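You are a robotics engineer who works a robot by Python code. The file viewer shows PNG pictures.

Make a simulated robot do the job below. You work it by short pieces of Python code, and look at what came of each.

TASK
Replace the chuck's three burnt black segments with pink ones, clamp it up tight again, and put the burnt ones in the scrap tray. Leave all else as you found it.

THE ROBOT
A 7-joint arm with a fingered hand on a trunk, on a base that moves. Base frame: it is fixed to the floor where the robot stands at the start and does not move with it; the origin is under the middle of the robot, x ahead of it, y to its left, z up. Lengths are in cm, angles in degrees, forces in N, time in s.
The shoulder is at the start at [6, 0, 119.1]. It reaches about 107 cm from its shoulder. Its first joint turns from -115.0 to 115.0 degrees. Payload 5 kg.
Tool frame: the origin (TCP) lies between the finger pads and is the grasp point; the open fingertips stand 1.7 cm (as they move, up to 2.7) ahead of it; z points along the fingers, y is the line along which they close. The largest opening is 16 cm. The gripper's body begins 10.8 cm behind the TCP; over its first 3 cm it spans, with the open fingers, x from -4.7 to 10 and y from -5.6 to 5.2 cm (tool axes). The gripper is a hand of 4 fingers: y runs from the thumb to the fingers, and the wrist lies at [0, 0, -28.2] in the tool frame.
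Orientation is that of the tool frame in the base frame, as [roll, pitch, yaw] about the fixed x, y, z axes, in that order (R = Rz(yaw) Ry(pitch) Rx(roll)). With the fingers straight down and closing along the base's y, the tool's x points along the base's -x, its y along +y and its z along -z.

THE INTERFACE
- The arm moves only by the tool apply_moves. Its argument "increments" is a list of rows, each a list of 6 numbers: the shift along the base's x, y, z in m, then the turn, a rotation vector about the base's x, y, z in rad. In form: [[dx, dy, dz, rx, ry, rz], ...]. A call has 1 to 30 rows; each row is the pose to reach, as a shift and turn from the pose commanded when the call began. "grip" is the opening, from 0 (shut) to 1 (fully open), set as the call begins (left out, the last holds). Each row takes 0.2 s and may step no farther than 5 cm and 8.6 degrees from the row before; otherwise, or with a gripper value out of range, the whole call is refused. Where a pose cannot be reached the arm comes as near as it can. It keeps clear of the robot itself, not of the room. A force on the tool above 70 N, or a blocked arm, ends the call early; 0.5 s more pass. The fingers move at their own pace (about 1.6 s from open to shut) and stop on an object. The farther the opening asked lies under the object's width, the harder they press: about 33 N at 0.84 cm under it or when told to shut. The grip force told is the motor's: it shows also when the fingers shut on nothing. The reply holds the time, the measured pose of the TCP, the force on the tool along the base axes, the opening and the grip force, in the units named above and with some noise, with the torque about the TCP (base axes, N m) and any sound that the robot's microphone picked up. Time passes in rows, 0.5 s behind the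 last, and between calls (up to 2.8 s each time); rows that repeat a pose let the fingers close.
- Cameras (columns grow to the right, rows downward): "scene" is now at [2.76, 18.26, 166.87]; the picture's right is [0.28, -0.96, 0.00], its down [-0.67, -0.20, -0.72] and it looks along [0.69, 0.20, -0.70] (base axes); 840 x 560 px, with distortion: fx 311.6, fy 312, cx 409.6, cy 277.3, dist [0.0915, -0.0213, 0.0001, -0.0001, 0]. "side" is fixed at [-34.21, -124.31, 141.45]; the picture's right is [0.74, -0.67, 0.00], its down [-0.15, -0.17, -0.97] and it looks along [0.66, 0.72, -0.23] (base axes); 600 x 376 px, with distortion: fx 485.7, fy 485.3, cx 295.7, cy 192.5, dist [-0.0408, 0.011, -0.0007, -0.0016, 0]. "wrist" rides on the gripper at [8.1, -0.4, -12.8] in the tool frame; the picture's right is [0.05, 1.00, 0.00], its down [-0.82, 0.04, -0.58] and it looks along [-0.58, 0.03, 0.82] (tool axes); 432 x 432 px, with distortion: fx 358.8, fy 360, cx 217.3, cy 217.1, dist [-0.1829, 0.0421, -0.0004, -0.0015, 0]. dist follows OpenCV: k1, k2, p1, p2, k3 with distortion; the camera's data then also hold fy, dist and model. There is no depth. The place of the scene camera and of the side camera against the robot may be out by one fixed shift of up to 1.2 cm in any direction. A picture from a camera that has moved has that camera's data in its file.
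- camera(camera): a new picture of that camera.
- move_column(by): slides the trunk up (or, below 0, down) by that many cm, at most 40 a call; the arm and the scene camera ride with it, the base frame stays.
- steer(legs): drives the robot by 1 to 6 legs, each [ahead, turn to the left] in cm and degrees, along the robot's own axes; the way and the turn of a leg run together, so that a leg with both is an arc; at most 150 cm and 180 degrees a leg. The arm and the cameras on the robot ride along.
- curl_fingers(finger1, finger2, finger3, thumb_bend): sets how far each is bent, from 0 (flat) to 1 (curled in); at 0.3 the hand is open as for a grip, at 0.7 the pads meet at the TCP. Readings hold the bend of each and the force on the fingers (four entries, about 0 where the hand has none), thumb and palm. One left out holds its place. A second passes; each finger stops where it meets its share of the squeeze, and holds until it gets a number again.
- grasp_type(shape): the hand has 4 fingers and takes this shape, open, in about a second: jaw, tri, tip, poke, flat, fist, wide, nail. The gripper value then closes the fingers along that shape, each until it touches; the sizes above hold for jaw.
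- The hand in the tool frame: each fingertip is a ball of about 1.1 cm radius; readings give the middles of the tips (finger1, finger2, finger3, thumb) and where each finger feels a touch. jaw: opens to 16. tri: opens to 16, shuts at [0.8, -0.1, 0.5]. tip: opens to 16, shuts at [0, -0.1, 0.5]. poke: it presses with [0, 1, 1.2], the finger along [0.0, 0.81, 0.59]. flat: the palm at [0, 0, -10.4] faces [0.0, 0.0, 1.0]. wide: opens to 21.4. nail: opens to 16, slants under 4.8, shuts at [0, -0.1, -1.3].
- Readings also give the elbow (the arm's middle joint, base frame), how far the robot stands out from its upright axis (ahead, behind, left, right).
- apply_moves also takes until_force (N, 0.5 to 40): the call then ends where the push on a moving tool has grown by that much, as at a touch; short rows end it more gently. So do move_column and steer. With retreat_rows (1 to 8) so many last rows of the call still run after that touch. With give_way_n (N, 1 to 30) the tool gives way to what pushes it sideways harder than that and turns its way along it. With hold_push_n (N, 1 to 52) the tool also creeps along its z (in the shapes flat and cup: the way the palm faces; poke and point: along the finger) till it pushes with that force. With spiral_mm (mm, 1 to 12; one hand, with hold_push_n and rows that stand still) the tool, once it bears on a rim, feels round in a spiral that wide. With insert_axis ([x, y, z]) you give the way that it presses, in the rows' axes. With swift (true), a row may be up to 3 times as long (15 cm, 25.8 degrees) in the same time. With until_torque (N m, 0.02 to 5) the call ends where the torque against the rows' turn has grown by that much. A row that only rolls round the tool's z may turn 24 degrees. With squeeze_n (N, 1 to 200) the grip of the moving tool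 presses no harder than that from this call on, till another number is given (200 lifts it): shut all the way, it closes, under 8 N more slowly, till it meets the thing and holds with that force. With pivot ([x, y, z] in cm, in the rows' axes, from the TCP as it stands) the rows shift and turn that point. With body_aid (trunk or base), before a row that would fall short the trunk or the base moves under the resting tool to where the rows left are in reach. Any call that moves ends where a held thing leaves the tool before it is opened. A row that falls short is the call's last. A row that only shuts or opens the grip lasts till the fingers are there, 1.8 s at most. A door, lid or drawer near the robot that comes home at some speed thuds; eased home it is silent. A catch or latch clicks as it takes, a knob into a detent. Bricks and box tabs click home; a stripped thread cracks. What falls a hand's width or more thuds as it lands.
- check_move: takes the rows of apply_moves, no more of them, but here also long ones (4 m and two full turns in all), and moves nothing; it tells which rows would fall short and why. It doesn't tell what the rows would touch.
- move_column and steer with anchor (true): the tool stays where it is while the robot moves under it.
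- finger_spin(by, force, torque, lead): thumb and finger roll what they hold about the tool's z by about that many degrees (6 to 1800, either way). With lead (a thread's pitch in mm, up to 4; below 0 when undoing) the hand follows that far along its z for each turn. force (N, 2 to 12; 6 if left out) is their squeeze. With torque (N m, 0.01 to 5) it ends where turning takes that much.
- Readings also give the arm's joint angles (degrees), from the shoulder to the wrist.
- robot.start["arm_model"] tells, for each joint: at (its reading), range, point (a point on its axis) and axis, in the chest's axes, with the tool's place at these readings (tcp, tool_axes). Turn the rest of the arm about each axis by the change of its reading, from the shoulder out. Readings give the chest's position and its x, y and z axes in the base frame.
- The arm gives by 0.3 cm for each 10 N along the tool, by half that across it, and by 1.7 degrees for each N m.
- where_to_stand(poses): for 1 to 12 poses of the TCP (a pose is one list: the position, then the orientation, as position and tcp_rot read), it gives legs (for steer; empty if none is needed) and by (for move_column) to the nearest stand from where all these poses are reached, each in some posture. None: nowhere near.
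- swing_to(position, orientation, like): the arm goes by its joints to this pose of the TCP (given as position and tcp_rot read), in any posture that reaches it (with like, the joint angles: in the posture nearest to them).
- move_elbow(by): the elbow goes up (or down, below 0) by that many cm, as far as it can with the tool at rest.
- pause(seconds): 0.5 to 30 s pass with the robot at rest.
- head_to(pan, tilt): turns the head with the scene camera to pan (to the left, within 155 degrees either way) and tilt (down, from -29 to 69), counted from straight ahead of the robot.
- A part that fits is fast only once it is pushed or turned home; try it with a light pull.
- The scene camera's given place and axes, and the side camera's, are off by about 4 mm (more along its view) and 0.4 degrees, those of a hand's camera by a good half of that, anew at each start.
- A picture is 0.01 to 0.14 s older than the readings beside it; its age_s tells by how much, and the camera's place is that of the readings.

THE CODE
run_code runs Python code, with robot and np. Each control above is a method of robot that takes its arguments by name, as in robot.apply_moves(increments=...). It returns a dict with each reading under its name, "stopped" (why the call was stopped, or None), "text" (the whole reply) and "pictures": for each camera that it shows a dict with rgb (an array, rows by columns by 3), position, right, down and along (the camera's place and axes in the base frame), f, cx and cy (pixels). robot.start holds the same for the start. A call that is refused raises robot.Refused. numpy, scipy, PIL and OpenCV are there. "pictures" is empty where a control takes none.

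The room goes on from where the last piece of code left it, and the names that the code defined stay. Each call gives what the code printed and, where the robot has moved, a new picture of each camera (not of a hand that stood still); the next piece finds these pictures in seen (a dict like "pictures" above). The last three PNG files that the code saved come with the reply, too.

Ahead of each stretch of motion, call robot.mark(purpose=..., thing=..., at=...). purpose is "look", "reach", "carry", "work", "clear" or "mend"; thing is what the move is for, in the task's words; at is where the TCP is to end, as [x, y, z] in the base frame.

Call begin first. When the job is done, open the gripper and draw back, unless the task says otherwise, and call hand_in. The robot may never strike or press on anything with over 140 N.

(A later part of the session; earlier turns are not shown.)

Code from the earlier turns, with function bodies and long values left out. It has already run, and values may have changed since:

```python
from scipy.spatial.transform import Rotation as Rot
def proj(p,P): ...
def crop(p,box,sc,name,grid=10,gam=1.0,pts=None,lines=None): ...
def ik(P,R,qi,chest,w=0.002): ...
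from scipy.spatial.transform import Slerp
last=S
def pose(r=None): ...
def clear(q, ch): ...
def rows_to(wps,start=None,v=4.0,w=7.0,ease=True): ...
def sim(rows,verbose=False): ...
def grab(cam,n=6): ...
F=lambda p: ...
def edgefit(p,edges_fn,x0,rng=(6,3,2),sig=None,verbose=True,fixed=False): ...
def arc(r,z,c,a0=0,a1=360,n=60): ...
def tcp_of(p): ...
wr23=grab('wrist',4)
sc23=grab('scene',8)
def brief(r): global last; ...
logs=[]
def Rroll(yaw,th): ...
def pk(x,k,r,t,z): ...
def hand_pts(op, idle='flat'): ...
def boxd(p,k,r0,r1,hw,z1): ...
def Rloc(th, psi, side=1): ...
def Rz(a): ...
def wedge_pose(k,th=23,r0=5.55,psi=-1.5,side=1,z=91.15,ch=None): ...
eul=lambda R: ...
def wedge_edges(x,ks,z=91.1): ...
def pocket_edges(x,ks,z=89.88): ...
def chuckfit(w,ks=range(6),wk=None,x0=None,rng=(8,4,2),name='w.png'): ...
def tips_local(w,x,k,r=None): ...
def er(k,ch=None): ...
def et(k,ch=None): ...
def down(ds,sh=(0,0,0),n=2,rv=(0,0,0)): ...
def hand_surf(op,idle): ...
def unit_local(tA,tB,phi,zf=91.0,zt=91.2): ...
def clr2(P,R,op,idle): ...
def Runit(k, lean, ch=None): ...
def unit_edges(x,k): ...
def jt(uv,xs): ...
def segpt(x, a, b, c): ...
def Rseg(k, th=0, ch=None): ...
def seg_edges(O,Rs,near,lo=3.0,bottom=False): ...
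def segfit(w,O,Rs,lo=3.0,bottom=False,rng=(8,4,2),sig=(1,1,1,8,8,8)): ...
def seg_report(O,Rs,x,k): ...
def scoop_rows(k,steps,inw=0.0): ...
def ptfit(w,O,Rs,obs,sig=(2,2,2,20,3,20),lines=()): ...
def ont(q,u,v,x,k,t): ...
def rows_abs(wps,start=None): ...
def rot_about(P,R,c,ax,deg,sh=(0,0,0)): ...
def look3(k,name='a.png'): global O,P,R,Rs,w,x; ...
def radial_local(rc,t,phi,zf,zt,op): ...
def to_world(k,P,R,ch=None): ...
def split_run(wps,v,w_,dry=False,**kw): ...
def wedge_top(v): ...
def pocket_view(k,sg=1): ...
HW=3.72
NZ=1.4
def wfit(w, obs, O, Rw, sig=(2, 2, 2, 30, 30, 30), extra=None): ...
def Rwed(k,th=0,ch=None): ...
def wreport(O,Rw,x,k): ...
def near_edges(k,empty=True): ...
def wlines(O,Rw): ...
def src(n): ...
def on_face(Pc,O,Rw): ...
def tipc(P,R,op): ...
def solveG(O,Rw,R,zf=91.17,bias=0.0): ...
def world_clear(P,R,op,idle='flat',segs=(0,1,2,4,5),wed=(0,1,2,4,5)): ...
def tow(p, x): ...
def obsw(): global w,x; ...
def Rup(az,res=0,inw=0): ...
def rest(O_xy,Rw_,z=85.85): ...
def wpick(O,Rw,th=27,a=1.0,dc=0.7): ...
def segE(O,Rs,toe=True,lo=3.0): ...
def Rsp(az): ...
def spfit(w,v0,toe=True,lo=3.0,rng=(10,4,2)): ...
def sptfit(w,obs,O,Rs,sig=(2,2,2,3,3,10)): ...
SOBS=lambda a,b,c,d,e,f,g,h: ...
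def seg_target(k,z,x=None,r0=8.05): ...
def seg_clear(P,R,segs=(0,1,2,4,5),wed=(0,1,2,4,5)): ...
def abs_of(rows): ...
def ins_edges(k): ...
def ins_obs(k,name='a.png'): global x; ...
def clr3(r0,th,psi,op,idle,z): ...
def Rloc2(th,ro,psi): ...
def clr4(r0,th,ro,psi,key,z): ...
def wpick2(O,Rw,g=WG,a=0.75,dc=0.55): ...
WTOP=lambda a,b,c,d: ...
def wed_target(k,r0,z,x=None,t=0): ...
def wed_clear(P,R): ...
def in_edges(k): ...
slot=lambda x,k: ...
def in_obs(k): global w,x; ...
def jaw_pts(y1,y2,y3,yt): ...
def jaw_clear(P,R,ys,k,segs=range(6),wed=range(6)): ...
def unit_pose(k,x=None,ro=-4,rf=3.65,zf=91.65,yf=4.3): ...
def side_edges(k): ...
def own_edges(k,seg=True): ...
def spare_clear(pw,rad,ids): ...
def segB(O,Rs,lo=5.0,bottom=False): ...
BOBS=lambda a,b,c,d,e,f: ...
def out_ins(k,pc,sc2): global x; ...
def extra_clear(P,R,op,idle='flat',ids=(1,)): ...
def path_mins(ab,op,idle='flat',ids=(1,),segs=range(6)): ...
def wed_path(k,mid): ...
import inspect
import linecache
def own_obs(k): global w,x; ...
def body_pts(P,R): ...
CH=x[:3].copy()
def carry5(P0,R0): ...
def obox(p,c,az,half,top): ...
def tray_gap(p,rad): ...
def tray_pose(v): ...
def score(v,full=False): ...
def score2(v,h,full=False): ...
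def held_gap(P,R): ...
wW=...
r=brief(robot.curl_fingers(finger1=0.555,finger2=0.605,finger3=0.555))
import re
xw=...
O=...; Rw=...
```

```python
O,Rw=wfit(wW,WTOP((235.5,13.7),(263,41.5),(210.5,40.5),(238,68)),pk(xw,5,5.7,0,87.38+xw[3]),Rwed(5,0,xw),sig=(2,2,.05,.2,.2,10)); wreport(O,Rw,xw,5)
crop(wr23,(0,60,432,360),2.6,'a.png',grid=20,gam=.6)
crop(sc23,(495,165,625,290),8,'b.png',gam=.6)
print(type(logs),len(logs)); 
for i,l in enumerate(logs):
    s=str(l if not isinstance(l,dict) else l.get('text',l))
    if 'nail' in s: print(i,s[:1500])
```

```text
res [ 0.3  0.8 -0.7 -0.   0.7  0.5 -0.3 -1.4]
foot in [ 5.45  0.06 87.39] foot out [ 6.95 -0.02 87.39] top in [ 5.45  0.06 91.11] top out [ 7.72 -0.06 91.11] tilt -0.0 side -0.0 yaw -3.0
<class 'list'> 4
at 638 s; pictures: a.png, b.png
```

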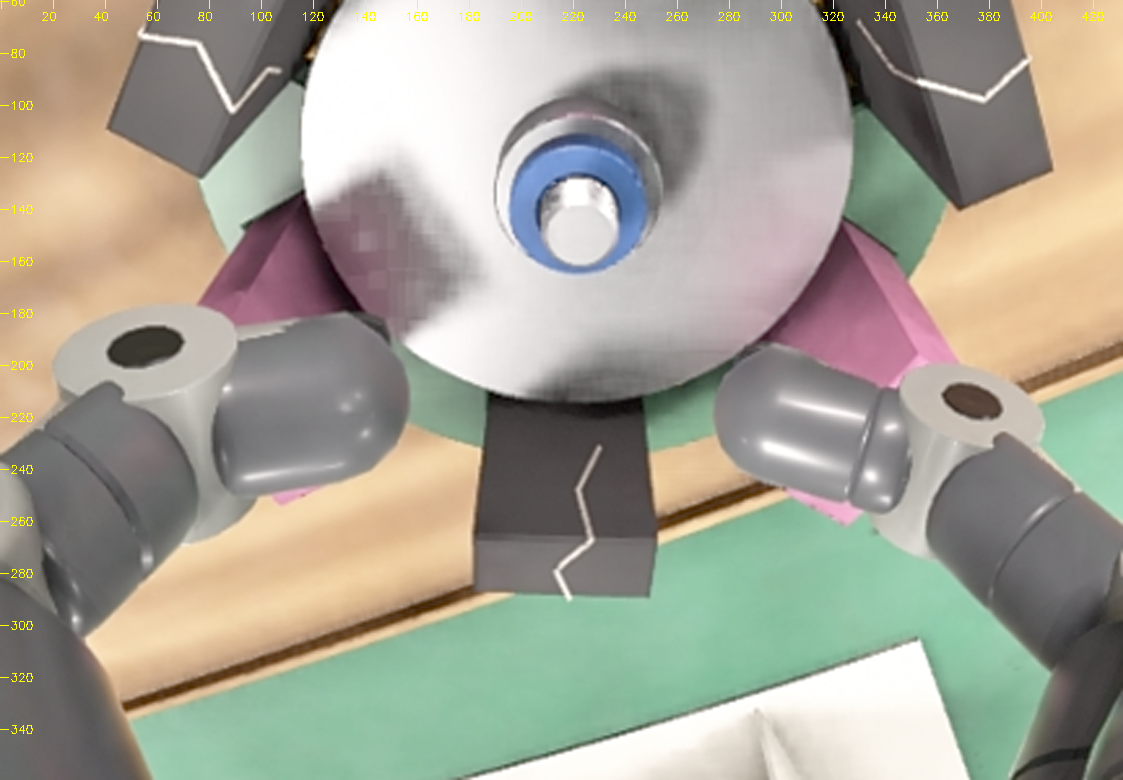

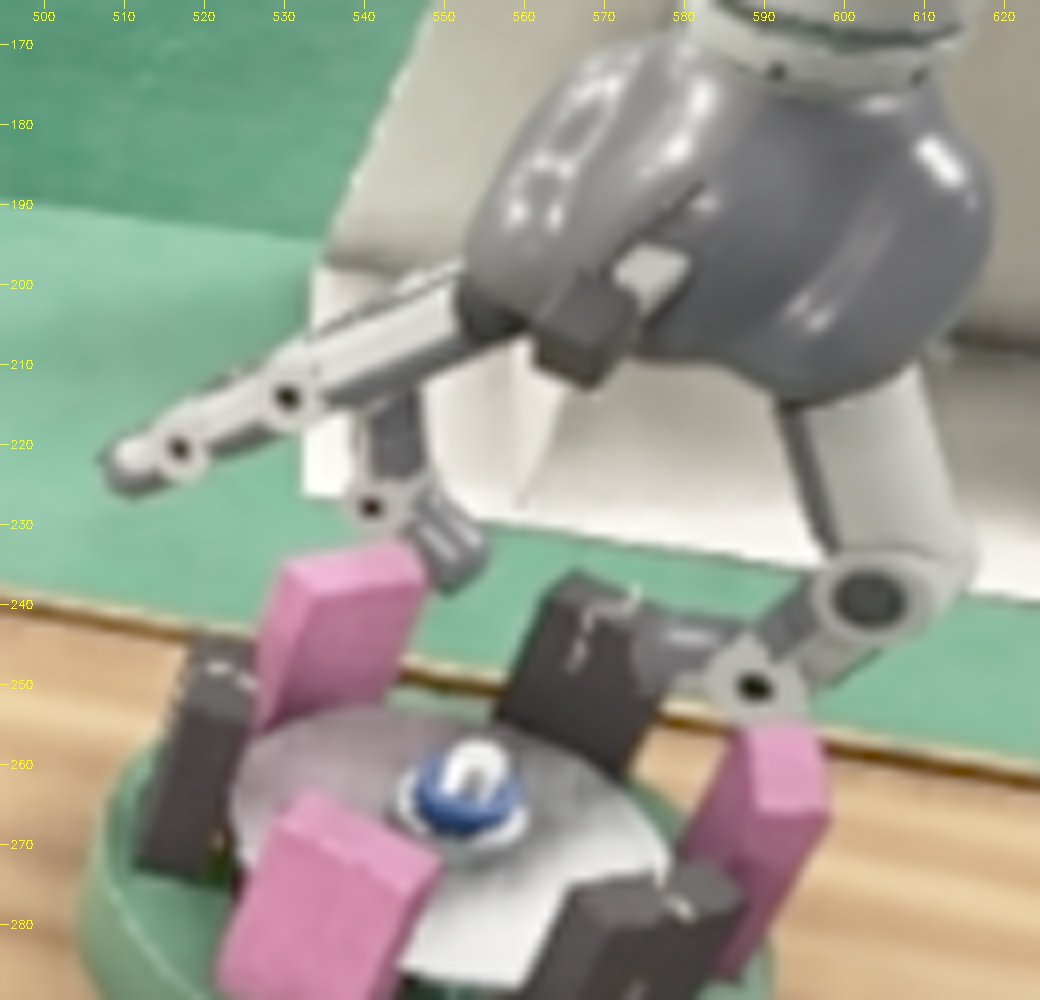

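```python
CH=np.array([70.05,0.15,30.6])
def fing_pose(yaw,ro,op,r,z,t=0,x=None):
    x=np.r_[CH,0] if x is None else x
    R=Rroll(yaw,ro); return pk(x,5,r,t,z+x[3])-R@np.array([0,op/2+1.1,0.6]),R
qn=np.array(last['joint angles'],float); chest=np.array(last['chest position'])
for yaw in (200,215,230):
    for op in (8,10,12):
        for ro in (0,-5):
            cs=[world_clear(*fing_pose(yaw,ro,op,r_,z_),op,'flat',segs=range(5),wed=range(5)) for r_,z_ in((5.5,99),(5.5,96),(5.5,92.1),(4.3,91.9),(3.6,91.2))]
            P_,R_=fing_pose(yaw,ro,op,5.5,99); qq,e=ik(P_,R_,np.array([27,39,42,64,-57,102,-150.]),chest)
            print(yaw,op,ro,{k:float(min(c[k] for c in cs)) for k in('seg','wed','stud','body')},qq.round(0),round(e,2))
print('pinch')
def tpose(th,r,z,psi=0,ro=0,x=None):
    x=np.r_[CH,0] if x is None else x
    R=Rot.from_rotvec(et(5,x)*np.radians(th)).as_matrix()@Rroll(x[2]+120+psi,ro); return pk(x,5,r,0,z+x[3])-R@np.array([0,-0.09,0.5]),R
for th in (15,20,25,30):
    for psi in (-6,0,6):
        a=world_clear(*tpose(th,5.95,91.3,psi),3.1,'flat',segs=range(5),wed=range(5)); b=world_clear(*tpose(th,5.95,91.3,psi),2.0,'sq',segs=range(5),wed=range(5))
        qq,e=ik(*tpose(th,5.95,99,psi),np.array([27,39,42,64,-57,102,-80.]),chest)
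        print(th,psi,'open',a['seg'],a['wed'],a['body'],'shut',b['seg'],b['wed'],b['body'],qq.round(0),round(e,2))
```

```text
200 8 0 {'seg': -1.22, 'wed': 1.39, 'stud': 0.13, 'body': 0.25} [  29.   37.   39.   66.  -54.  101. -135.] 0.0
200 8 -5 {'seg': -1.18, 'wed': 1.99, 'stud': 0.18, 'body': 0.25} [  30.   40.   40.   63.  -52.  104. -138.] 0.0
200 10 0 {'seg': -1.04, 'wed': 1.51, 'stud': -0.62, 'body': 0.25} [  29.   38.   39.   65.  -55.  102. -136.] 0.0
200 10 -5 {'seg': -1.0, 'wed': 1.91, 'stud': -0.59, 'body': 0.25} [  30.   41.   40.   62.  -53.  105. -139.] 0.0
200 12 0 {'seg': -0.85, 'wed': 1.18, 'stud': -1.21, 'body': 0.25} [  29.   39.   39.   63.  -55.  103. -137.] 0.0
200 12 -5 {'seg': -0.82, 'wed': 1.61, 'stud': -1.22, 'body': 0.25} [  30.   41.   39.   60.  -54.  106. -141.] 0.0
215 8 0 {'seg': -0.1, 'wed': 1.17, 'stud': -0.44, 'body': 0.25} [  28.   40.   41.   63.  -57.  104. -150.] 0.0
215 8 -5 {'seg': 0.08, 'wed': 1.8, 'stud': -0.37, 'body': 0.25} [  28.   43.   41.   58.  -57.  109. -154.] 0.0
215 10 0 {'seg': 0.37, 'wed': 1.3, 'stud': -1.04, 'body': 0.25} [  28.   41.   40.   60.  -58.  105. -151.] 0.0
215 10 -5 {'seg': 0.38, 'wed': 1.85, 'stud': -1.05, 'body': 0.25} [  27.   44.   40.   56.  -58.  110. -156.] 0.0
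215 12 0 {'seg': 0.3, 'wed': 1.46, 'stud': -1.27, 'body': 0.25} [  27.   42.   40.   58.  -59.  106. -153.] 0.0
215 12 -5 {'seg': 0.3, 'wed': 1.79, 'stud': -1.26, 'body': 0.25} [  27.   45.   39.   53.  -59.  112. -158.] 0.0
230 8 0 {'seg': 0.59, 'wed': 1.15, 'stud': 0.22, 'body': 0.25} [  26.   42.   42.   60.  -60.  105. -165.] 0.0
230 8 -5 {'seg': 0.73, 'wed': 1.78, 'stud': 0.3, 'body': 0.25} [  25.   45.   40.   53.  -61.  113. -171.] 0.0
230 10 0 {'seg': 1.24, 'wed': 1.15, 'stud': 0.09, 'body': 0.25} [  26.   43.   41.   57.  -61.  107. -166.] 0.0
230 10 -5 {'seg': 1.38, 'wed': 1.7, 'stud': 0.09, 'body': 0.25} [  25.   48.   42.   50.  -65.  116. -172.] 0.0
230 12 0 {'seg': 1.2, 'wed': 1.25, 'stud': 0.09, 'body': 0.25} [  25.   44.   40.   54.  -62.  108. -168.] 0.0
230 12 -5 {'seg': 1.1, 'wed': 1.72, 'stud': 0.11, 'body': 0.25} [  29.   54.   58.   47.  -81.  122. -172.] 0.02
pinch
15 -6 open -0.68 1.19 0.18 shut -0.78 1.51 0.19 [ 21.  47.  37.  50. -62. 127. -93.] 0.0
15 0 open -0.35 1.41 0.25 shut -0.43 1.68 0.25 [ 22.  47.  38.  50. -63. 127. -99.] 0.0
15 6 open -0.56 1.2 0.25 shut -0.86 1.48 0.27 [  22.   47.   38.   50.  -63.  127. -104.] 0.0
20 -6 open -0.6 1.21 0.16 shut -0.52 1.52 0.18 [  18.   51.   33.   41.  -68.  140. -103.] 0.0
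20 0 open -0.22 1.42 0.26 shut -0.19 1.69 0.26 [  18.   51.   34.   41.  -68.  140. -109.] 0.0
20 6 open -0.33 1.23 0.23 shut -0.68 1.52 0.25 [  18.   51.   34.   42.  -69.  140. -115.] 0.0
25 -6 open -0.22 1.23 0.14 shut -0.14 1.54 0.16 [  13.   57.   25.   30.  -79.  161. -124.] 0.01
25 0 open -0.09 1.42 0.26 shut -0.14 1.69 0.26 [  13.   57.   25.   30.  -80.  161. -130.] 0.01
25 6 open -0.35 1.25 0.2 shut -0.72 1.55 0.22 [  14.   57.   25.   30.  -80.  161. -136.] 0.01
30 -6 open 0.16 1.25 0.12 shut 0.24 1.55 0.15 [  13.   56.   18.   31.  -74.  164. -128.] 1.5
30 0 open 0.05 1.43 0.26 shut -0.08 1.7 0.26 [  13.   56.   18.   31.  -74.  164. -134.] 1.5
30 6 open -0.3 1.25 0.17 shut -0.75 1.56 0.2 [  13.   56.   18.   31.  -74.  164. -140.] 1.49
at 638 s; pictures: none, as the robot has not moved
```

```python
def digit_clear(P,R,op,idle,segs=range(5)):
    H=hand_surf(op,idle); p=(H[:,:3]@R.T+P-[CH[0],CH[1],0])@Rz(CH[2]); rad=H[:,3]
    sg=np.min([boxd(p,k,6.92,8.92,2.2,96.95) for k in segs],0)-rad
    out=[]
    for l in range(4):
        m=H[:,4]==l; i=np.argmin(sg[m]); out.append((round(float(sg[m][i]),2),H[m][i,1:3].round(1).tolist()))
    return out
for th in (20,24,28):
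    for psi in (-8,-4,0):
        print(th,psi,'open',digit_clear(*tpose(th,6.0,91.35,psi),3.0,'flat'),'| shut',[a for a,b in digit_clear(*tpose(th,6.0,91.35,psi),2.0,'sq')])
```

```text
20 -8 open [(0.4, [5.2, -1.0]), (-0.52, [-6.7, -4.2]), (1.48, [8.4, -6.5]), (4.94, [8.4, -6.5])] | shut [0.53, -0.62, 0.75, 3.29]
20 -4 open [(0.11, [5.2, -1.0]), (-0.41, [-6.7, -4.2]), (1.24, [8.8, -6.1]), (4.49, [8.4, -6.5])] | shut [0.26, -0.33, 0.31, 2.98]
20 0 open [(-0.16, [5.2, -1.0]), (-0.09, [-6.7, -4.2]), (0.96, [9.2, -5.6]), (4.05, [8.4, -6.5])] | shut [0.01, -0.02, -0.17, 2.71]
24 -8 open [(0.49, [5.2, -1.0]), (-0.39, [-6.7, -4.2]), (1.65, [8.4, -6.5]), (5.24, [9.2, -5.6])] | shut [0.62, -0.31, 0.77, 3.2]
24 -4 open [(0.21, [5.2, -1.0]), (-0.1, [-6.7, -4.2]), (1.43, [8.8, -6.1]), (4.81, [8.8, -6.1])] | shut [0.36, -0.03, 0.34, 2.91]
24 0 open [(-0.05, [5.2, -1.0]), (0.25, [-6.7, -4.2]), (1.17, [9.2, -5.6]), (4.38, [8.8, -6.1])] | shut [0.11, 0.27, -0.13, 2.66]
28 -8 open [(0.57, [4.8, -0.6]), (-0.08, [-6.7, -4.2]), (1.81, [8.4, -6.5]), (5.46, [9.5, -5.2])] | shut [0.7, -0.01, 0.8, 3.09]
28 -4 open [(0.31, [5.2, -1.0]), (0.2, [-6.7, -4.2]), (1.61, [8.8, -6.1]), (5.06, [9.5, -5.2])] | shut [0.46, 0.27, 0.38, 2.82]
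28 0 open [(0.05, [5.2, -1.0]), (0.5, [-4.7, -1.3]), (1.38, [9.2, -5.6]), (4.65, [9.2, -5.6])] | shut [0.22, 0.57, -0.08, 2.6]
at 638 s; pictures: none, as the robot has not moved
```

```python
for bx in (0,2):
  for dz in (-10,-5,0,4,8):
    ch=chest+[bx,0,dz]; o=[]
    for nm,(P_,R_) in (('t91',tpose(28,6,91.35,-3)),('t95',tpose(28,6,94.8,-3)),('t99',tpose(22,6,98.5,-3)),('i88',wpick2(pk(np.r_[CH,0],5,4.62,0,88.4),Rwed(5))),('i98',wpick2(pk(np.r_[CH,0],5,3.9,0,97.9),Rwed(5)))):
        qq,e=ik(P_,R_,np.array([15,50,25,40,-70,130,-120.]),ch,w=0.005); o.append((nm,qq[[3,5]].round(0).astype(int).tolist(),round(e,1),round(clear(qq,ch),1)))
    print(bx,dz,o)
```

```text
0 -10 [('t91', [31, 164], np.float64(1.7), np.float64(23.1)), ('t95', [33, 164], np.float64(3.0), np.float64(20.1)), ('t99', [31, 164], np.float64(2.5), np.float64(16.0)), ('i88', [36, 164], np.float64(3.4), np.float64(24.7)), ('i98', [39, 164], np.float64(6.6), np.float64(17.0))]
0 -5 [('t91', [28, 164], np.float64(0.0), np.float64(22.6)), ('t95', [31, 164], np.float64(1.2), np.float64(19.6)), ('t99', [29, 164], np.float64(0.5), np.float64(15.6)), ('i88', [33, 164], np.float64(1.8), np.float64(23.9)), ('i98', [38, 164], np.float64(4.6), np.float64(16.0))]
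0 0 [('t91', [38, 142], np.float64(0.0), np.float64(19.2)), ('t95', [32, 155], np.float64(0.0), np.float64(18.3)), ('t99', [38, 144], np.float64(0.0), np.float64(13.5)), ('i88', [29, 164], np.float64(0.5), np.float64(22.9)), ('i98', [37, 164], np.float64(2.8), np.float64(15.1))]
0 4 [('t91', [43, 133], np.float64(0.0), np.float64(15.8)), ('t95', [39, 141], np.float64(0.0), np.float64(15.3)), ('t99', [45, 132], np.float64(0.0), np.float64(11.1)), ('i88', [31, 155], np.float64(0.0), np.float64(20.6)), ('i98', [34, 164], np.float64(1.5), np.float64(14.4))]
0 8 [('t91', [46, 125], np.float64(0.0), np.float64(12.9)), ('t95', [43, 132], np.float64(0.0), np.float64(12.0)), ('t99', [50, 124], np.float64(0.0), np.float64(7.6)), ('i88', [34, 144], np.float64(0.0), np.float64(17.6)), ('i98', [32, 164], np.float64(0.4), np.float64(13.5))]
2 -10 [('t91', [35, 164], np.float64(0.5), np.float64(22.8)), ('t95', [37, 164], np.float64(1.9), np.float64(19.9)), ('t99', [35, 164], np.float64(1.4), np.float64(15.9)), ('i88', [39, 164], np.float64(2.2), np.float64(24.4)), ('i98', [43, 164], np.float64(5.6), np.float64(16.9))]
2 -5 [('t91', [42, 147], np.float64(0.0), np.float64(20.7)), ('t95', [35, 162], np.float64(0.0), np.float64(19.2)), ('t99', [38, 153], np.float64(0.0), np.float64(14.7)), ('i88', [37, 164], np.float64(0.6), np.float64(23.5)), ('i98', [42, 164], np.float64(3.5), np.float64(15.8))]
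2 0 [('t91', [48, 133], np.float64(0.0), np.float64(16.2)), ('t95', [44, 142], np.float64(0.0), np.float64(15.8)), ('t99', [48, 136], np.float64(0.0), np.float64(12.2)), ('i88', [40, 151], np.float64(0.0), np.float64(20.0)), ('i98', [40, 164], np.float64(1.6), np.float64(14.7))]
2 4 [('t91', [52, 125], np.float64(0.0), np.float64(13.1)), ('t95', [49, 132], np.float64(0.0), np.float64(12.3)), ('t99', [54, 126], np.float64(0.0), np.float64(8.6)), ('i88', [43, 141], np.float64(0.0), np.float64(16.8)), ('i98', [38, 164], np.float64(0.3), np.float64(13.8))]
2 8 [('t91', [55, 119], np.float64(0.0), np.float64(10.3)), ('t95', [52, 125], np.float64(0.0), np.float64(9.3)), ('t99', [58, 118], np.float64(0.0), np.float64(5.3)), ('i88', [46, 133], np.float64(0.0), np.float64(14.1)), ('i98', [42, 151], np.float64(0.0), np.float64(10.6))]
at 638 s; pictures: none, as the robot has not moved
```

```python
def stud_clear(P,R,op,idle):
    H=hand_surf(op,idle); p=(H[:,:3]@R.T+P-[CH[0],CH[1],0]); rad=H[:,3]
    d=np.c_[np.hypot(p[:,0],p[:,1])-.8,p[:,2]-95.4]; st=np.linalg.norm(np.maximum(d,0),axis=1)+np.minimum(d.max(1),0)-rad
    return [round(float(st[H[:,4]==l].min()),2) for l in (0,2,3)]
for yaw in (232,236,240):
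    for op in (8,9,10):
        ps=[fing_pose(yaw,0,op,r_,z_) for r_,z_ in((5.5,96),(5.5,92.1),(4.3,91.9),(3.6,91.2))]
        qq,e=ik(*fing_pose(yaw,0,op,5.5,98.5),np.array([27,39,42,64,-57,102,-150.]),chest)
        print(yaw,op,np.min([stud_clear(*p,op,'flat') for p in ps],0),min(world_clear(*p,op,'flat',segs=range(5),wed=range(5))['seg'] for p in ps),qq.round(0))
```

```text
232 8 [0.21 0.43 2.  ] 0.72 [  27.   42.   42.   60.  -60.  105. -166.]
232 9 [0.41 0.31 1.87] 1.03 [  26.   43.   42.   59.  -60.  105. -167.]
232 10 [0.55 0.27 1.75] 1.34 [  26.   43.   41.   57.  -61.  106. -168.]
236 8 [0.19 0.77 1.62] 1.01 [  26.   42.   42.   59.  -60.  105. -170.]
236 9 [0.39 0.67 1.55] 1.29 [  26.   43.   42.   58.  -61.  106. -171.]
236 10 [0.53 0.65 1.51] 1.57 [  25.   44.   42.   56.  -61.  107. -172.]
240 8 [0.18 1.13 1.24] 1.32 [  29.   45.   51.   59.  -68.  108. -172.]
240 9 [0.38 1.05 1.17] 1.58 [  30.   48.   55.   57.  -73.  110. -172.]
240 10 [0.53 1.03 1.15] 1.83 [  32.   51.   64.   56.  -82.  115. -172.]
at 638 s; pictures: none, as the robot has not moved
```

```python
P0,R0=pose(); PD,RD=fing_pose(234,0,10,5.52,92.1); print(PD)
sl=Slerp([0,1],Rot.from_matrix([R0,RD]))
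rows=rows_to([(P0+[0,0,1.5],R0),(P0+[0,-0.5,5.2],R0),(np.array([77,41,100.3]),sl(.45).as_matrix())],v=2.2,w=7); sim(rows)
robot.mark(purpose='clear',thing='scrap tray with the three burnt segments',at=[77.0,41.0,100.3])
r=brief(robot.apply_moves(increments=rows))
robot.mark(purpose='mend',thing='brass wedge that stayed behind in the far pocket',at=[float(a) for a in PD])
r=brief(robot.grasp_type(shape='tip'))
P0,R0=pose(); sl=Slerp([0,1],Rot.from_matrix([R0,RD]))
wps=[(np.array([78.5,25,101]),sl(.6).as_matrix()),(np.array([80,6,101]),RD),(PD+[0,0,7.5],RD),(PD+[0,0,3.5],RD)]
rows=rows_to(wps,v=3.2,w=7); sim(rows); ab=abs_of(rows)
mins=path_mins(ab,10,segs=range(5)); print(mins); ck=robot.check_move(increments=rows_abs(ab+[(PD,RD)]))['text']; print(ck)
if min(mins.values())>0.6 and ck.startswith('every row'):
    r=brief(robot.apply_moves(increments=rows+[rows[-1]],grip=0.625,squeeze_n=200)); print(r['fingertips'],r['joint angles'])
    w=grab('wrist',5); crop(w,(0,0,432,432),2,'a.png',grid=20,gam=.7)
crop(grab('scene',8),(340,215,440,295),10,'s.png',gam=.7)
```

```text
[79.794 -6.145 92.7  ]
n 8 end q [ -11.   45.   49.   59.  -69.   85. -104.] max err 0.0 min shelf gap 8.6
None [76.89, 41.14, 100.26] [-171.2, 18.0, -135.4] F [0.0, 0.9, 0.1] T [-0.01, -0.01, 0.01] open 6.64 [0.0, 0.0, 0.0, 0.0, 0.0] [0.04, 3.46, 0.69] [0.0, -3.46, 0.38] idle 4.02 4.08 []
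None [76.9, 41.13, 100.26] [-171.1, 18.1, -135.5] F [0.4, -0.2, -0.4] T [-0.02, -0.01, 0.01] open 16.0 [0.0, 0.0, 0.1, 0.0, 0.0] [0.01, 9.07, 0.73] [0.06, -8.87, 0.59] idle 12.05 12.06 []
n 19 end q [  28.   45.   45.   61.  -62.  102. -166.] max err 0.0 min shelf gap 8.2
{'seg': 2.09, 'wed': 3.45, 'stud': 1.76, 'body': 4.65, 'board': 8.65, 'disc': 21.59, 'tray': 6.77, 'spare': 5.25, 'palm': 10.06}
every row is in reach
fingertips at the last pose, as now bent (base frame): [[68.3, -1.6, 93.8], [72.6, -1.0, 92.0], [71.8, 3.3, 93.9], [87.0, -11.4, 92.1]]
None [79.89, -6.13, 96.21] [-179.9, 0.1, -125.9] F [-0.4, 0.2, -0.7] T [0.0, 0.01, -0.02] open 9.99 [0.0, 0.1, 0.1, 0.1, 0.1] [0.01, 5.99, 0.6] [-0.02, -6.3, 0.38] idle 12.51 11.92 []
[[3.03, 12.51, -1.46], [0.01, 5.99, 0.6], [-3.11, 11.92, -0.93], [-0.02, -6.3, 0.38]] [28.1, 45.2, 45.2, 60.9, -61.9, 102.0, -165.3]
at 646 s; pictures: scene, wrist, side, a.png, s.png
```

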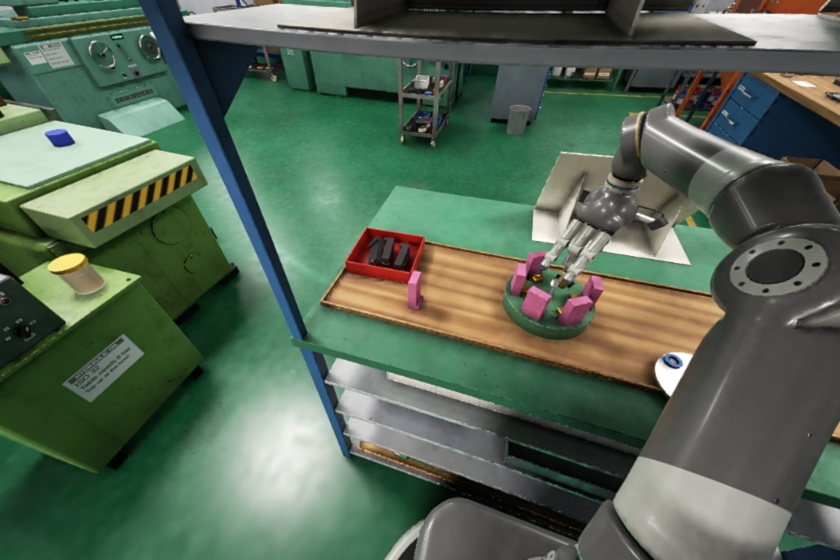

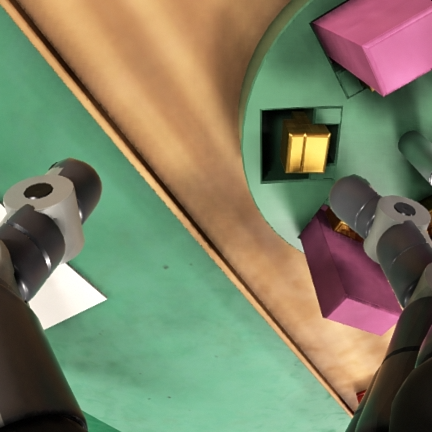

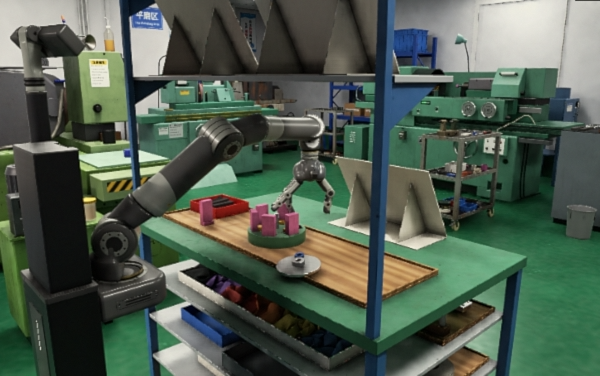

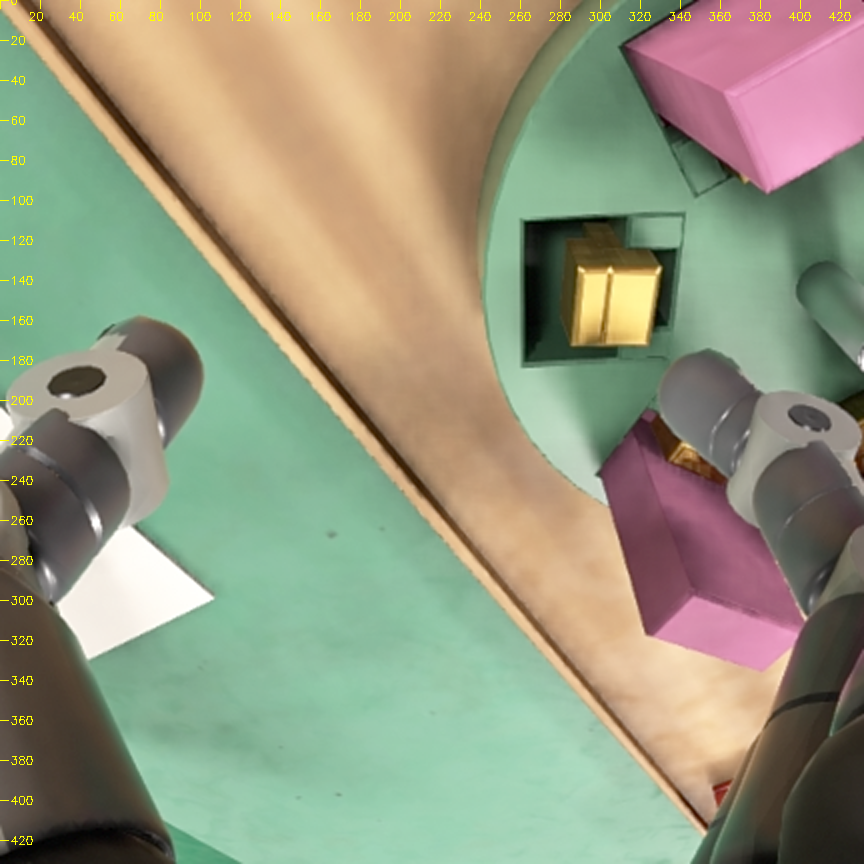

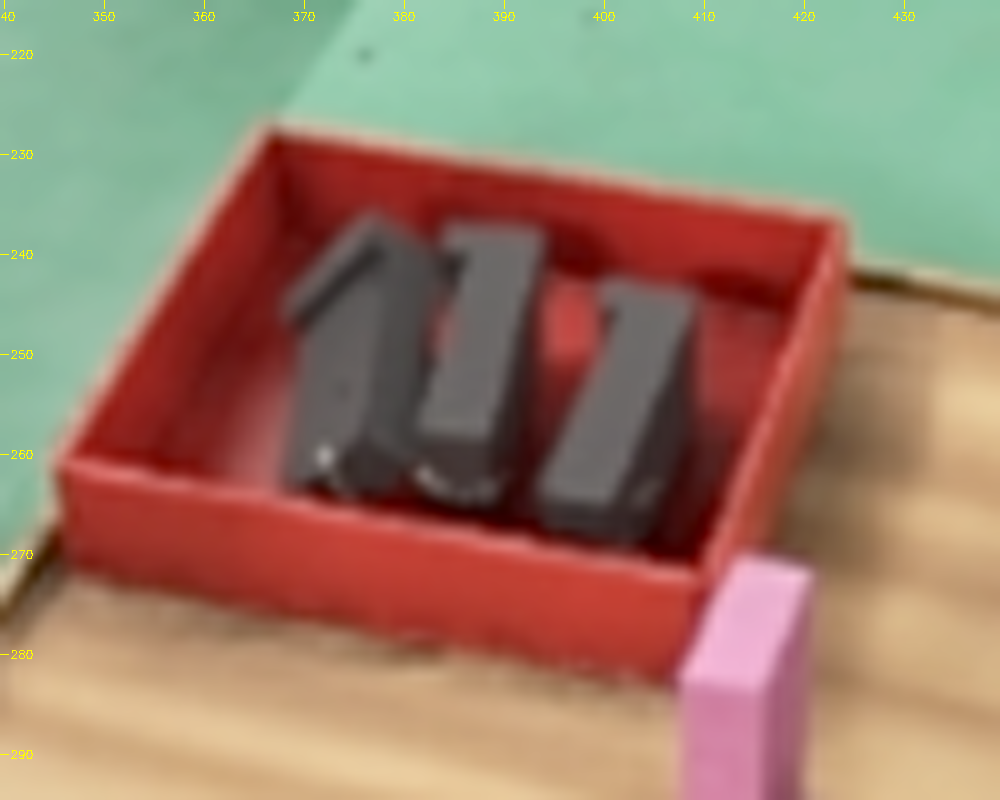

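```python
def pocket5(x):
    z=89.88+x[3]
    return [(pk(x,5,4.55,-2.33,z),pk(x,5,9.25,-2.33,z)),(pk(x,5,6.2,2.33,z),pk(x,5,9.25,2.33,z)),(pk(x,5,9.25,2.33,z),pk(x,5,9.25,-2.33,z)),(pk(x,5,4.55,-2.33,z),pk(x,5,4.55,0.5,z)),(pk(x,5,6.15,-2.33,z),pk(x,5,6.15,-1.3,z)),arc(10.15,z,x,x[2]+262,x[2]+328,25)]+pocket_edges(x,[4],z)[:3]
x=edgefit(w,pocket5,np.r_[CH,0],rng=(8,4,2),sig=[1,1,1,.1]); tips_local(w,x,5)
O,Rw=wfit(w,WTOP((331,132),(327.5,172.7),(287.7,132.3),(285.7,173))+[((2.27,-1.2,NZ),(283.3,118.7)),((1.5,-1.2,0),(292,111.5))],pk(x,5,5.45,0,87.38+x[3]),Rwed(5,0,x),sig=(2,2,.1,.2,.2,10)); wreport(O,Rw,x,5)
crop(w,(230,85,400,230),6,'a.png',grid=10,gam=.7,lines=[proj(F(w),np.array(e)) for e in pocket5(x)+wlines(O,Rw)])
```

```text
edgefit [70.146  0.354 30.75   0.053] n 66 / 88 med 0.35
finger [ 5.7  -0.1  95.54]  thumb [17.91 -1.53 95.76]  tcp [79.92 -6.04 96.19] [-180.     0.2 -126.1]
res [-0.2  0.5 -1.5 -0.7  1.6  1.   1.2  0.1 -0.7 -0.2 -0.7 -1. ]
foot in [ 5.43 -0.11 87.41] foot out [ 6.93 -0.15 87.41] top in [ 5.44 -0.11 91.13] top out [ 7.71 -0.17 91.13] tilt 0.1 side -0.1 yaw -1.4
at 646 s; pictures: a.png
```

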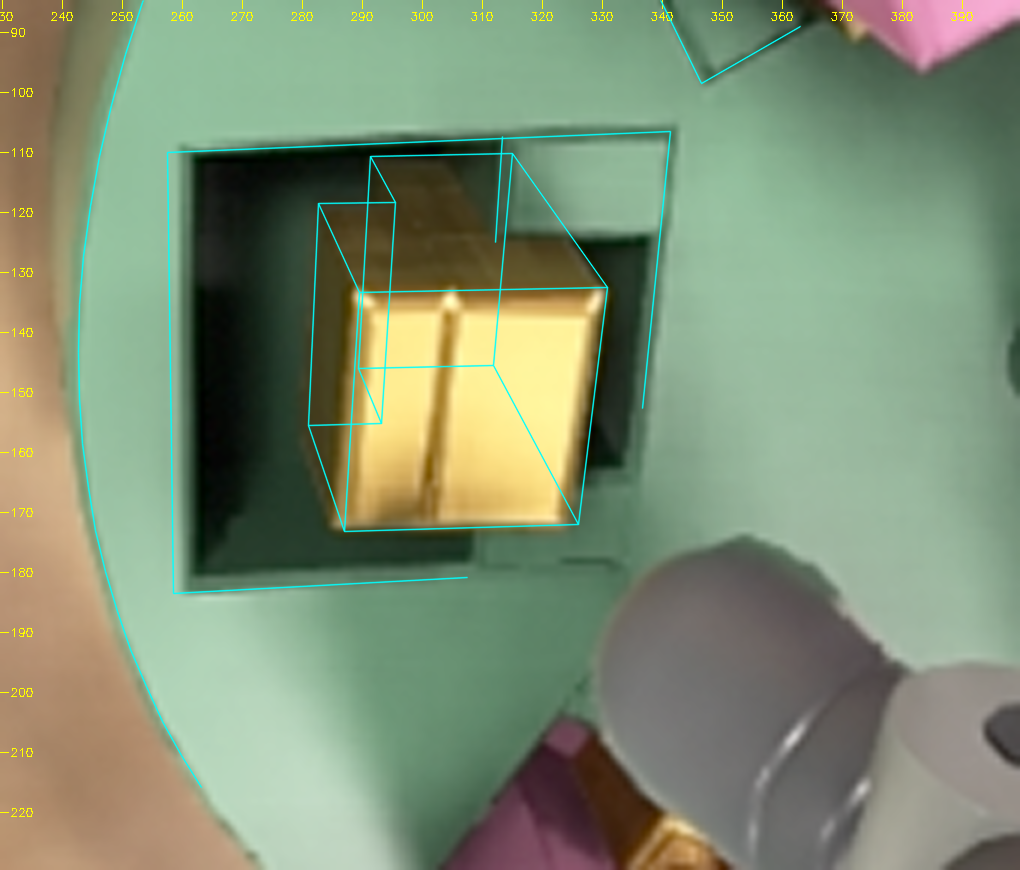

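```python
P,R=tcp_of(w); q=F(w); print('ball seen at',proj(q,(P+R@np.array(last['fingertips'][1]))[None]).round(1))
robot.mark(purpose='work',thing="loose brass wedge, tipped against the slot's rim to pinch it",at=[float(a) for a in fing_pose(234,0,10,3.66,91.2)[0]])
r=brief(robot.apply_moves(increments=down([0.4,1.2,2.1,2.7,3.0,3.2,3.35,3.5,3.65,3.8],-0.1*er(5),2),until_force=2.2)); print(r['fingertips'])
def dobs(box=(250,110,420,255)):
    global w,x
    w=grab('wrist',4); x=edgefit(w,pocket5,x,rng=(6,3,2),sig=[.3,.3,.1,.03]); tips_local(w,x,5)
    crop(w,box,6,'a.png',grid=10,gam=.7,lines=[proj(F(w),np.array(e)) for e in pocket5(x)])
dobs()
```

```text
ball seen at [[347.6 195.1]]
stopped in row 10: the force on the tool changed by as much as was asked; the commanded pose now lies on the row's line, as far along as the tool got [79.73, -6.18, 92.61] [179.8, 0.1, -125.9] F [-0.1, -0.3, 1.0] T [0.04, -0.01, 0.03] open 9.98 [0.0, 1.1, 0.0, 0.1, 0.0] [0.01, 5.99, 0.6] [-0.02, -6.3, 0.38] idle 12.51 11.92 ['touch: [-, [0.01, 5.93, 1.62], -, -]']
[[3.03, 12.51, -1.46], [0.01, 5.99, 0.6], [-3.11, 11.92, -0.93], [-0.02, -6.3, 0.38]]
edgefit [70.05   0.305 30.786  0.037] n 64 / 88 med 0.45
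finger [ 5.62 -0.17 91.92]  thumb [17.83 -1.6  92.11]  tcp [79.72 -6.1  92.54] [ 179.9    0.1 -126. ]
at 649 s; pictures: scene, wrist, side, a.png
```

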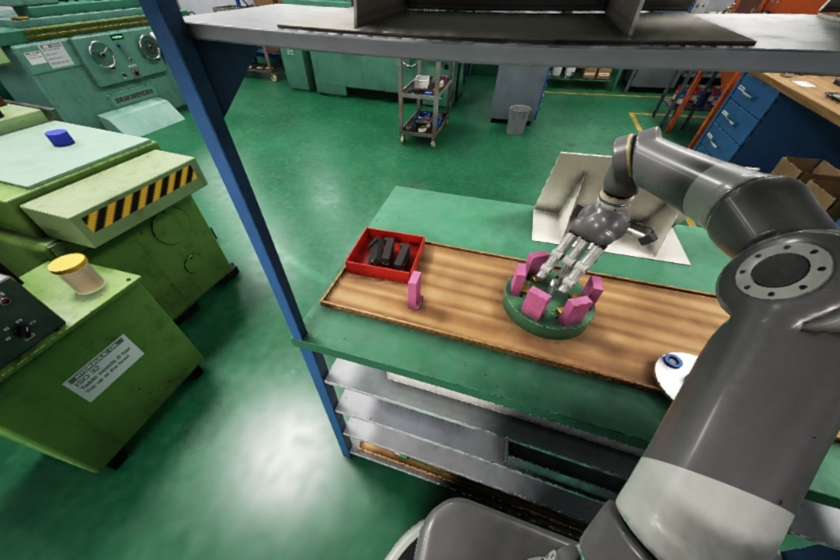

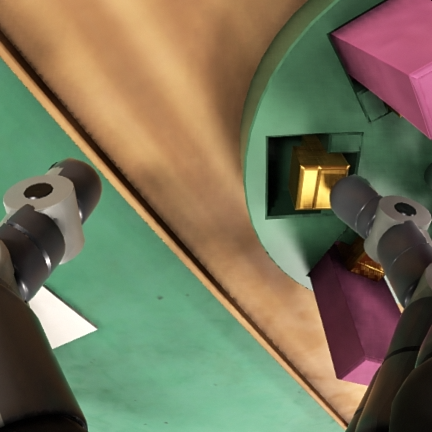

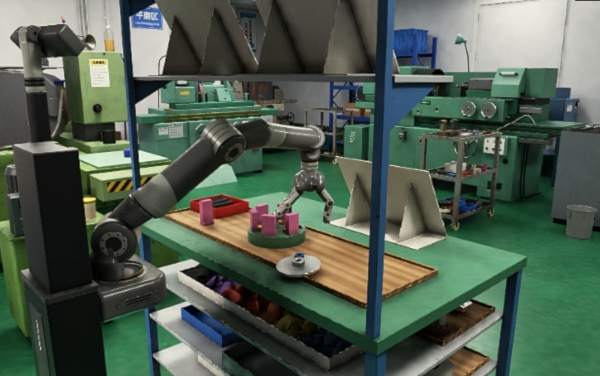

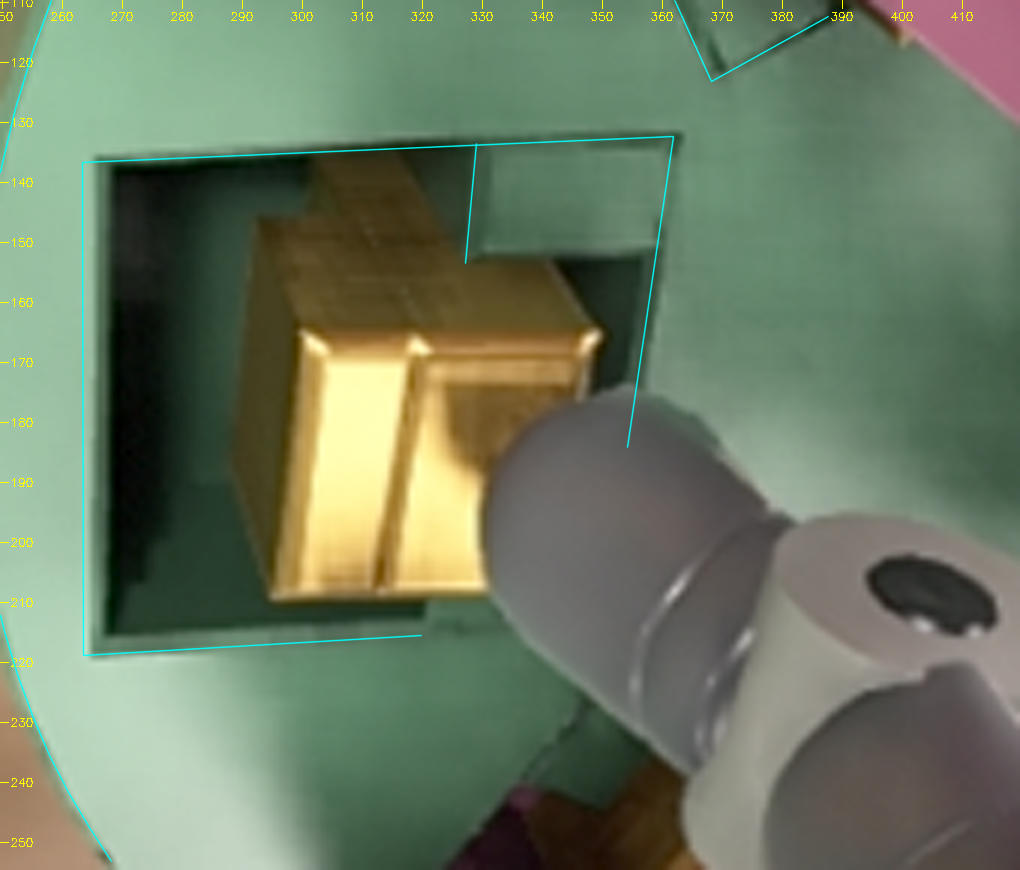

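```python
P0,R0=pose(); e5=er(5)
path=[(0,0.12),(0.08,0.2),(0.3,0.22),(0.55,0.23),(0.8,0.26),(1.05,0.31),(1.28,0.36),(1.45,0.42),(1.55,0.5),(1.6,0.56)]
r=brief(robot.apply_moves(increments=rows_abs([(P0-a*e5-[0,0,b]+0.06*et(5)*min(1,a),R0) for a,b in path]),until_force=9)); print(r['fingertips'])
dobs((225,110,395,255))
```

```text
None [78.42, -5.37, 92.0] [179.8, 0.1, -125.9] F [-0.5, -0.4, 1.5] T [0.04, 0.07, 0.01] open 10.1 [0.1, 1.5, 0.0, 0.1, 0.0] [0.02, 6.11, 0.62] [-0.02, -6.3, 0.38] idle 12.51 11.92 ['touch: [-, [-0.18, 5.59, 1.47], -, -]']
[[3.03, 12.51, -1.46], [0.02, 6.11, 0.62], [-3.11, 11.92, -0.93], [-0.02, -6.3, 0.38]]
edgefit [70.14   0.289 30.765 -0.107] n 62 / 88 med 0.46
finger [ 3.86 -0.09 91.39]  thumb [16.19 -1.51 91.59]  tcp [78.43 -5.25 91.88] [ 179.8    0.2 -126. ]
at 651 s; pictures: scene, wrist, side, a.png
```

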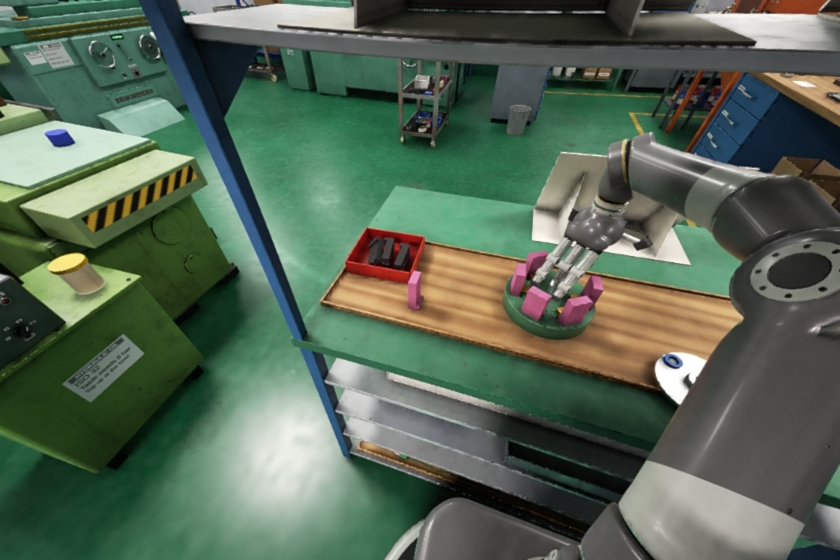

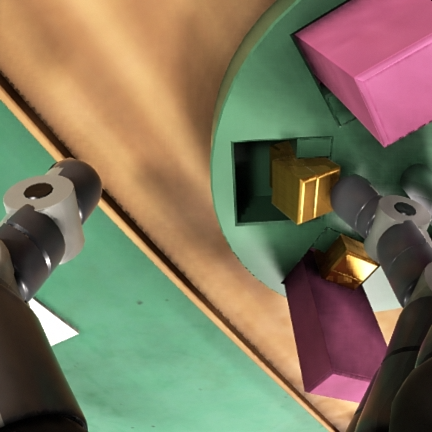

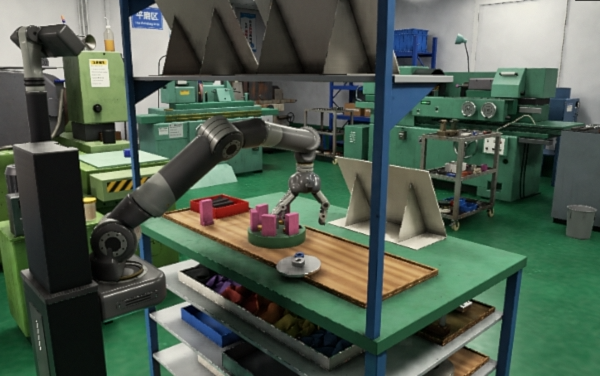

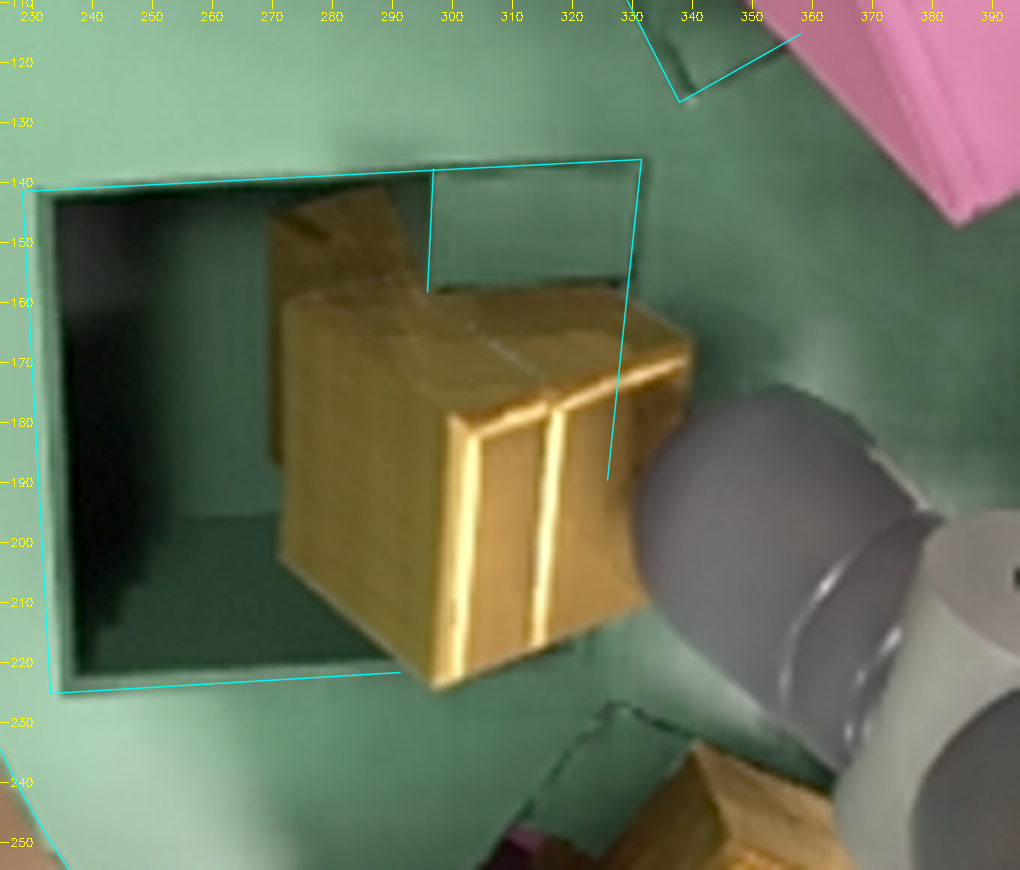

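```python
obsL=[((0,-1.2,HW),(340.7,166)),((2.27,-1.2,HW),(299.5,178.5)),((2.27,1.2,HW),(297,225.3)),((2.27,-1.2,NZ),(272.3,160)),((2.27,1.2,NZ),(271.3,203)),((1.5,-1.2,0),(269.5,145.5)),((0,-1.2,0),(288.5,140.5))]
O,Rw=wfit(w,obsL,pk(x,5,5.9,0,87.38+x[3]),Rwed(5,-28,x),sig=(2,2,2,3,30,5),extra=lambda O_,R_:[5*(O_[2]-87.4-x[3])]); wreport(O,Rw,x,5)
P,R=tcp_of(w); print('ball on wedge',on_face(P+R@np.array([0,6.2,0.6]),O,Rw))
crop(w,(225,110,395,255),6,'a.png',grid=10,gam=.7,lines=[proj(F(w),np.array(e)) for e in wlines(O,Rw)])
```

```text
res [-0.6  0.1  1.2  0.4  0.9 -0.4 -1.7 -0.4 -1.  -0.3 -1.6  1.   3.  -0.3
 -0.5]
foot in [ 5.87  0.13 87.29] foot out [ 7.21  0.12 87.96] top in [ 4.22  0.05 90.63] top out [ 6.26  0.03 91.63] tilt -26.3 side -1.3 yaw -0.5
ball on wedge [-0.05 -0.09  4.62]
at 651 s; pictures: a.png
```

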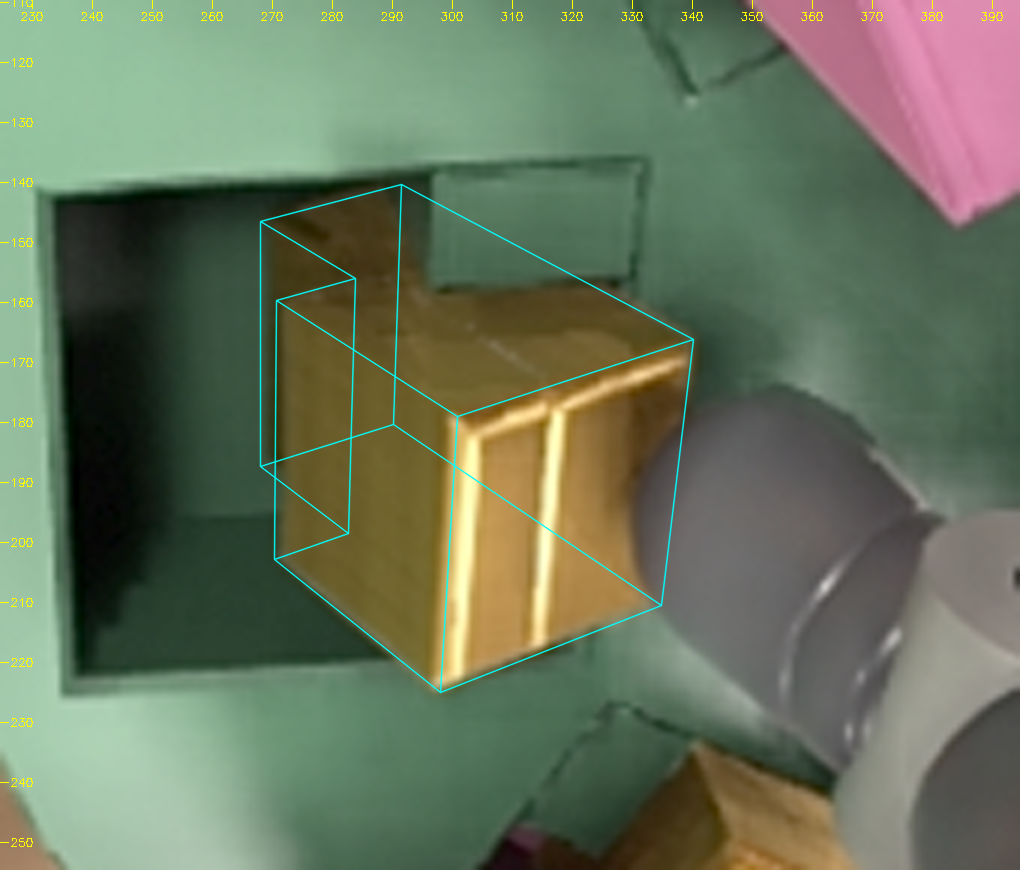

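```python
r=brief(robot.apply_moves(increments=down([0.08,0.16,0.24,0.31,0.36]),until_force=4)); print(r['fingertips'])
dobs((225,110,395,255))
```

```text
None [78.25, -5.29, 91.56] [179.9, 0.1, -125.9] F [0.2, 0.2, 0.8] T [0.02, 0.03, 0.03] open 10.09 [0.1, 0.9, 0.1, 0.1, 0.0] [0.02, 6.11, 0.62] [-0.02, -6.3, 0.38] idle 12.51 11.92 ['touch: [-, [0.15, 5.84, 1.62], -, -]']
[[3.03, 12.51, -1.46], [0.02, 6.11, 0.62], [-3.11, 11.92, -0.93], [-0.02, -6.3, 0.38]]
edgefit [70.09   0.344 30.806 -0.099] n 63 / 88 med 0.35
finger [ 3.84 -0.1  91.  ]  thumb [16.17 -1.53 91.22]  tcp [78.35 -5.19 91.51] [ 179.9    0.1 -126. ]
at 652 s; pictures: scene, wrist, side, a.png
```

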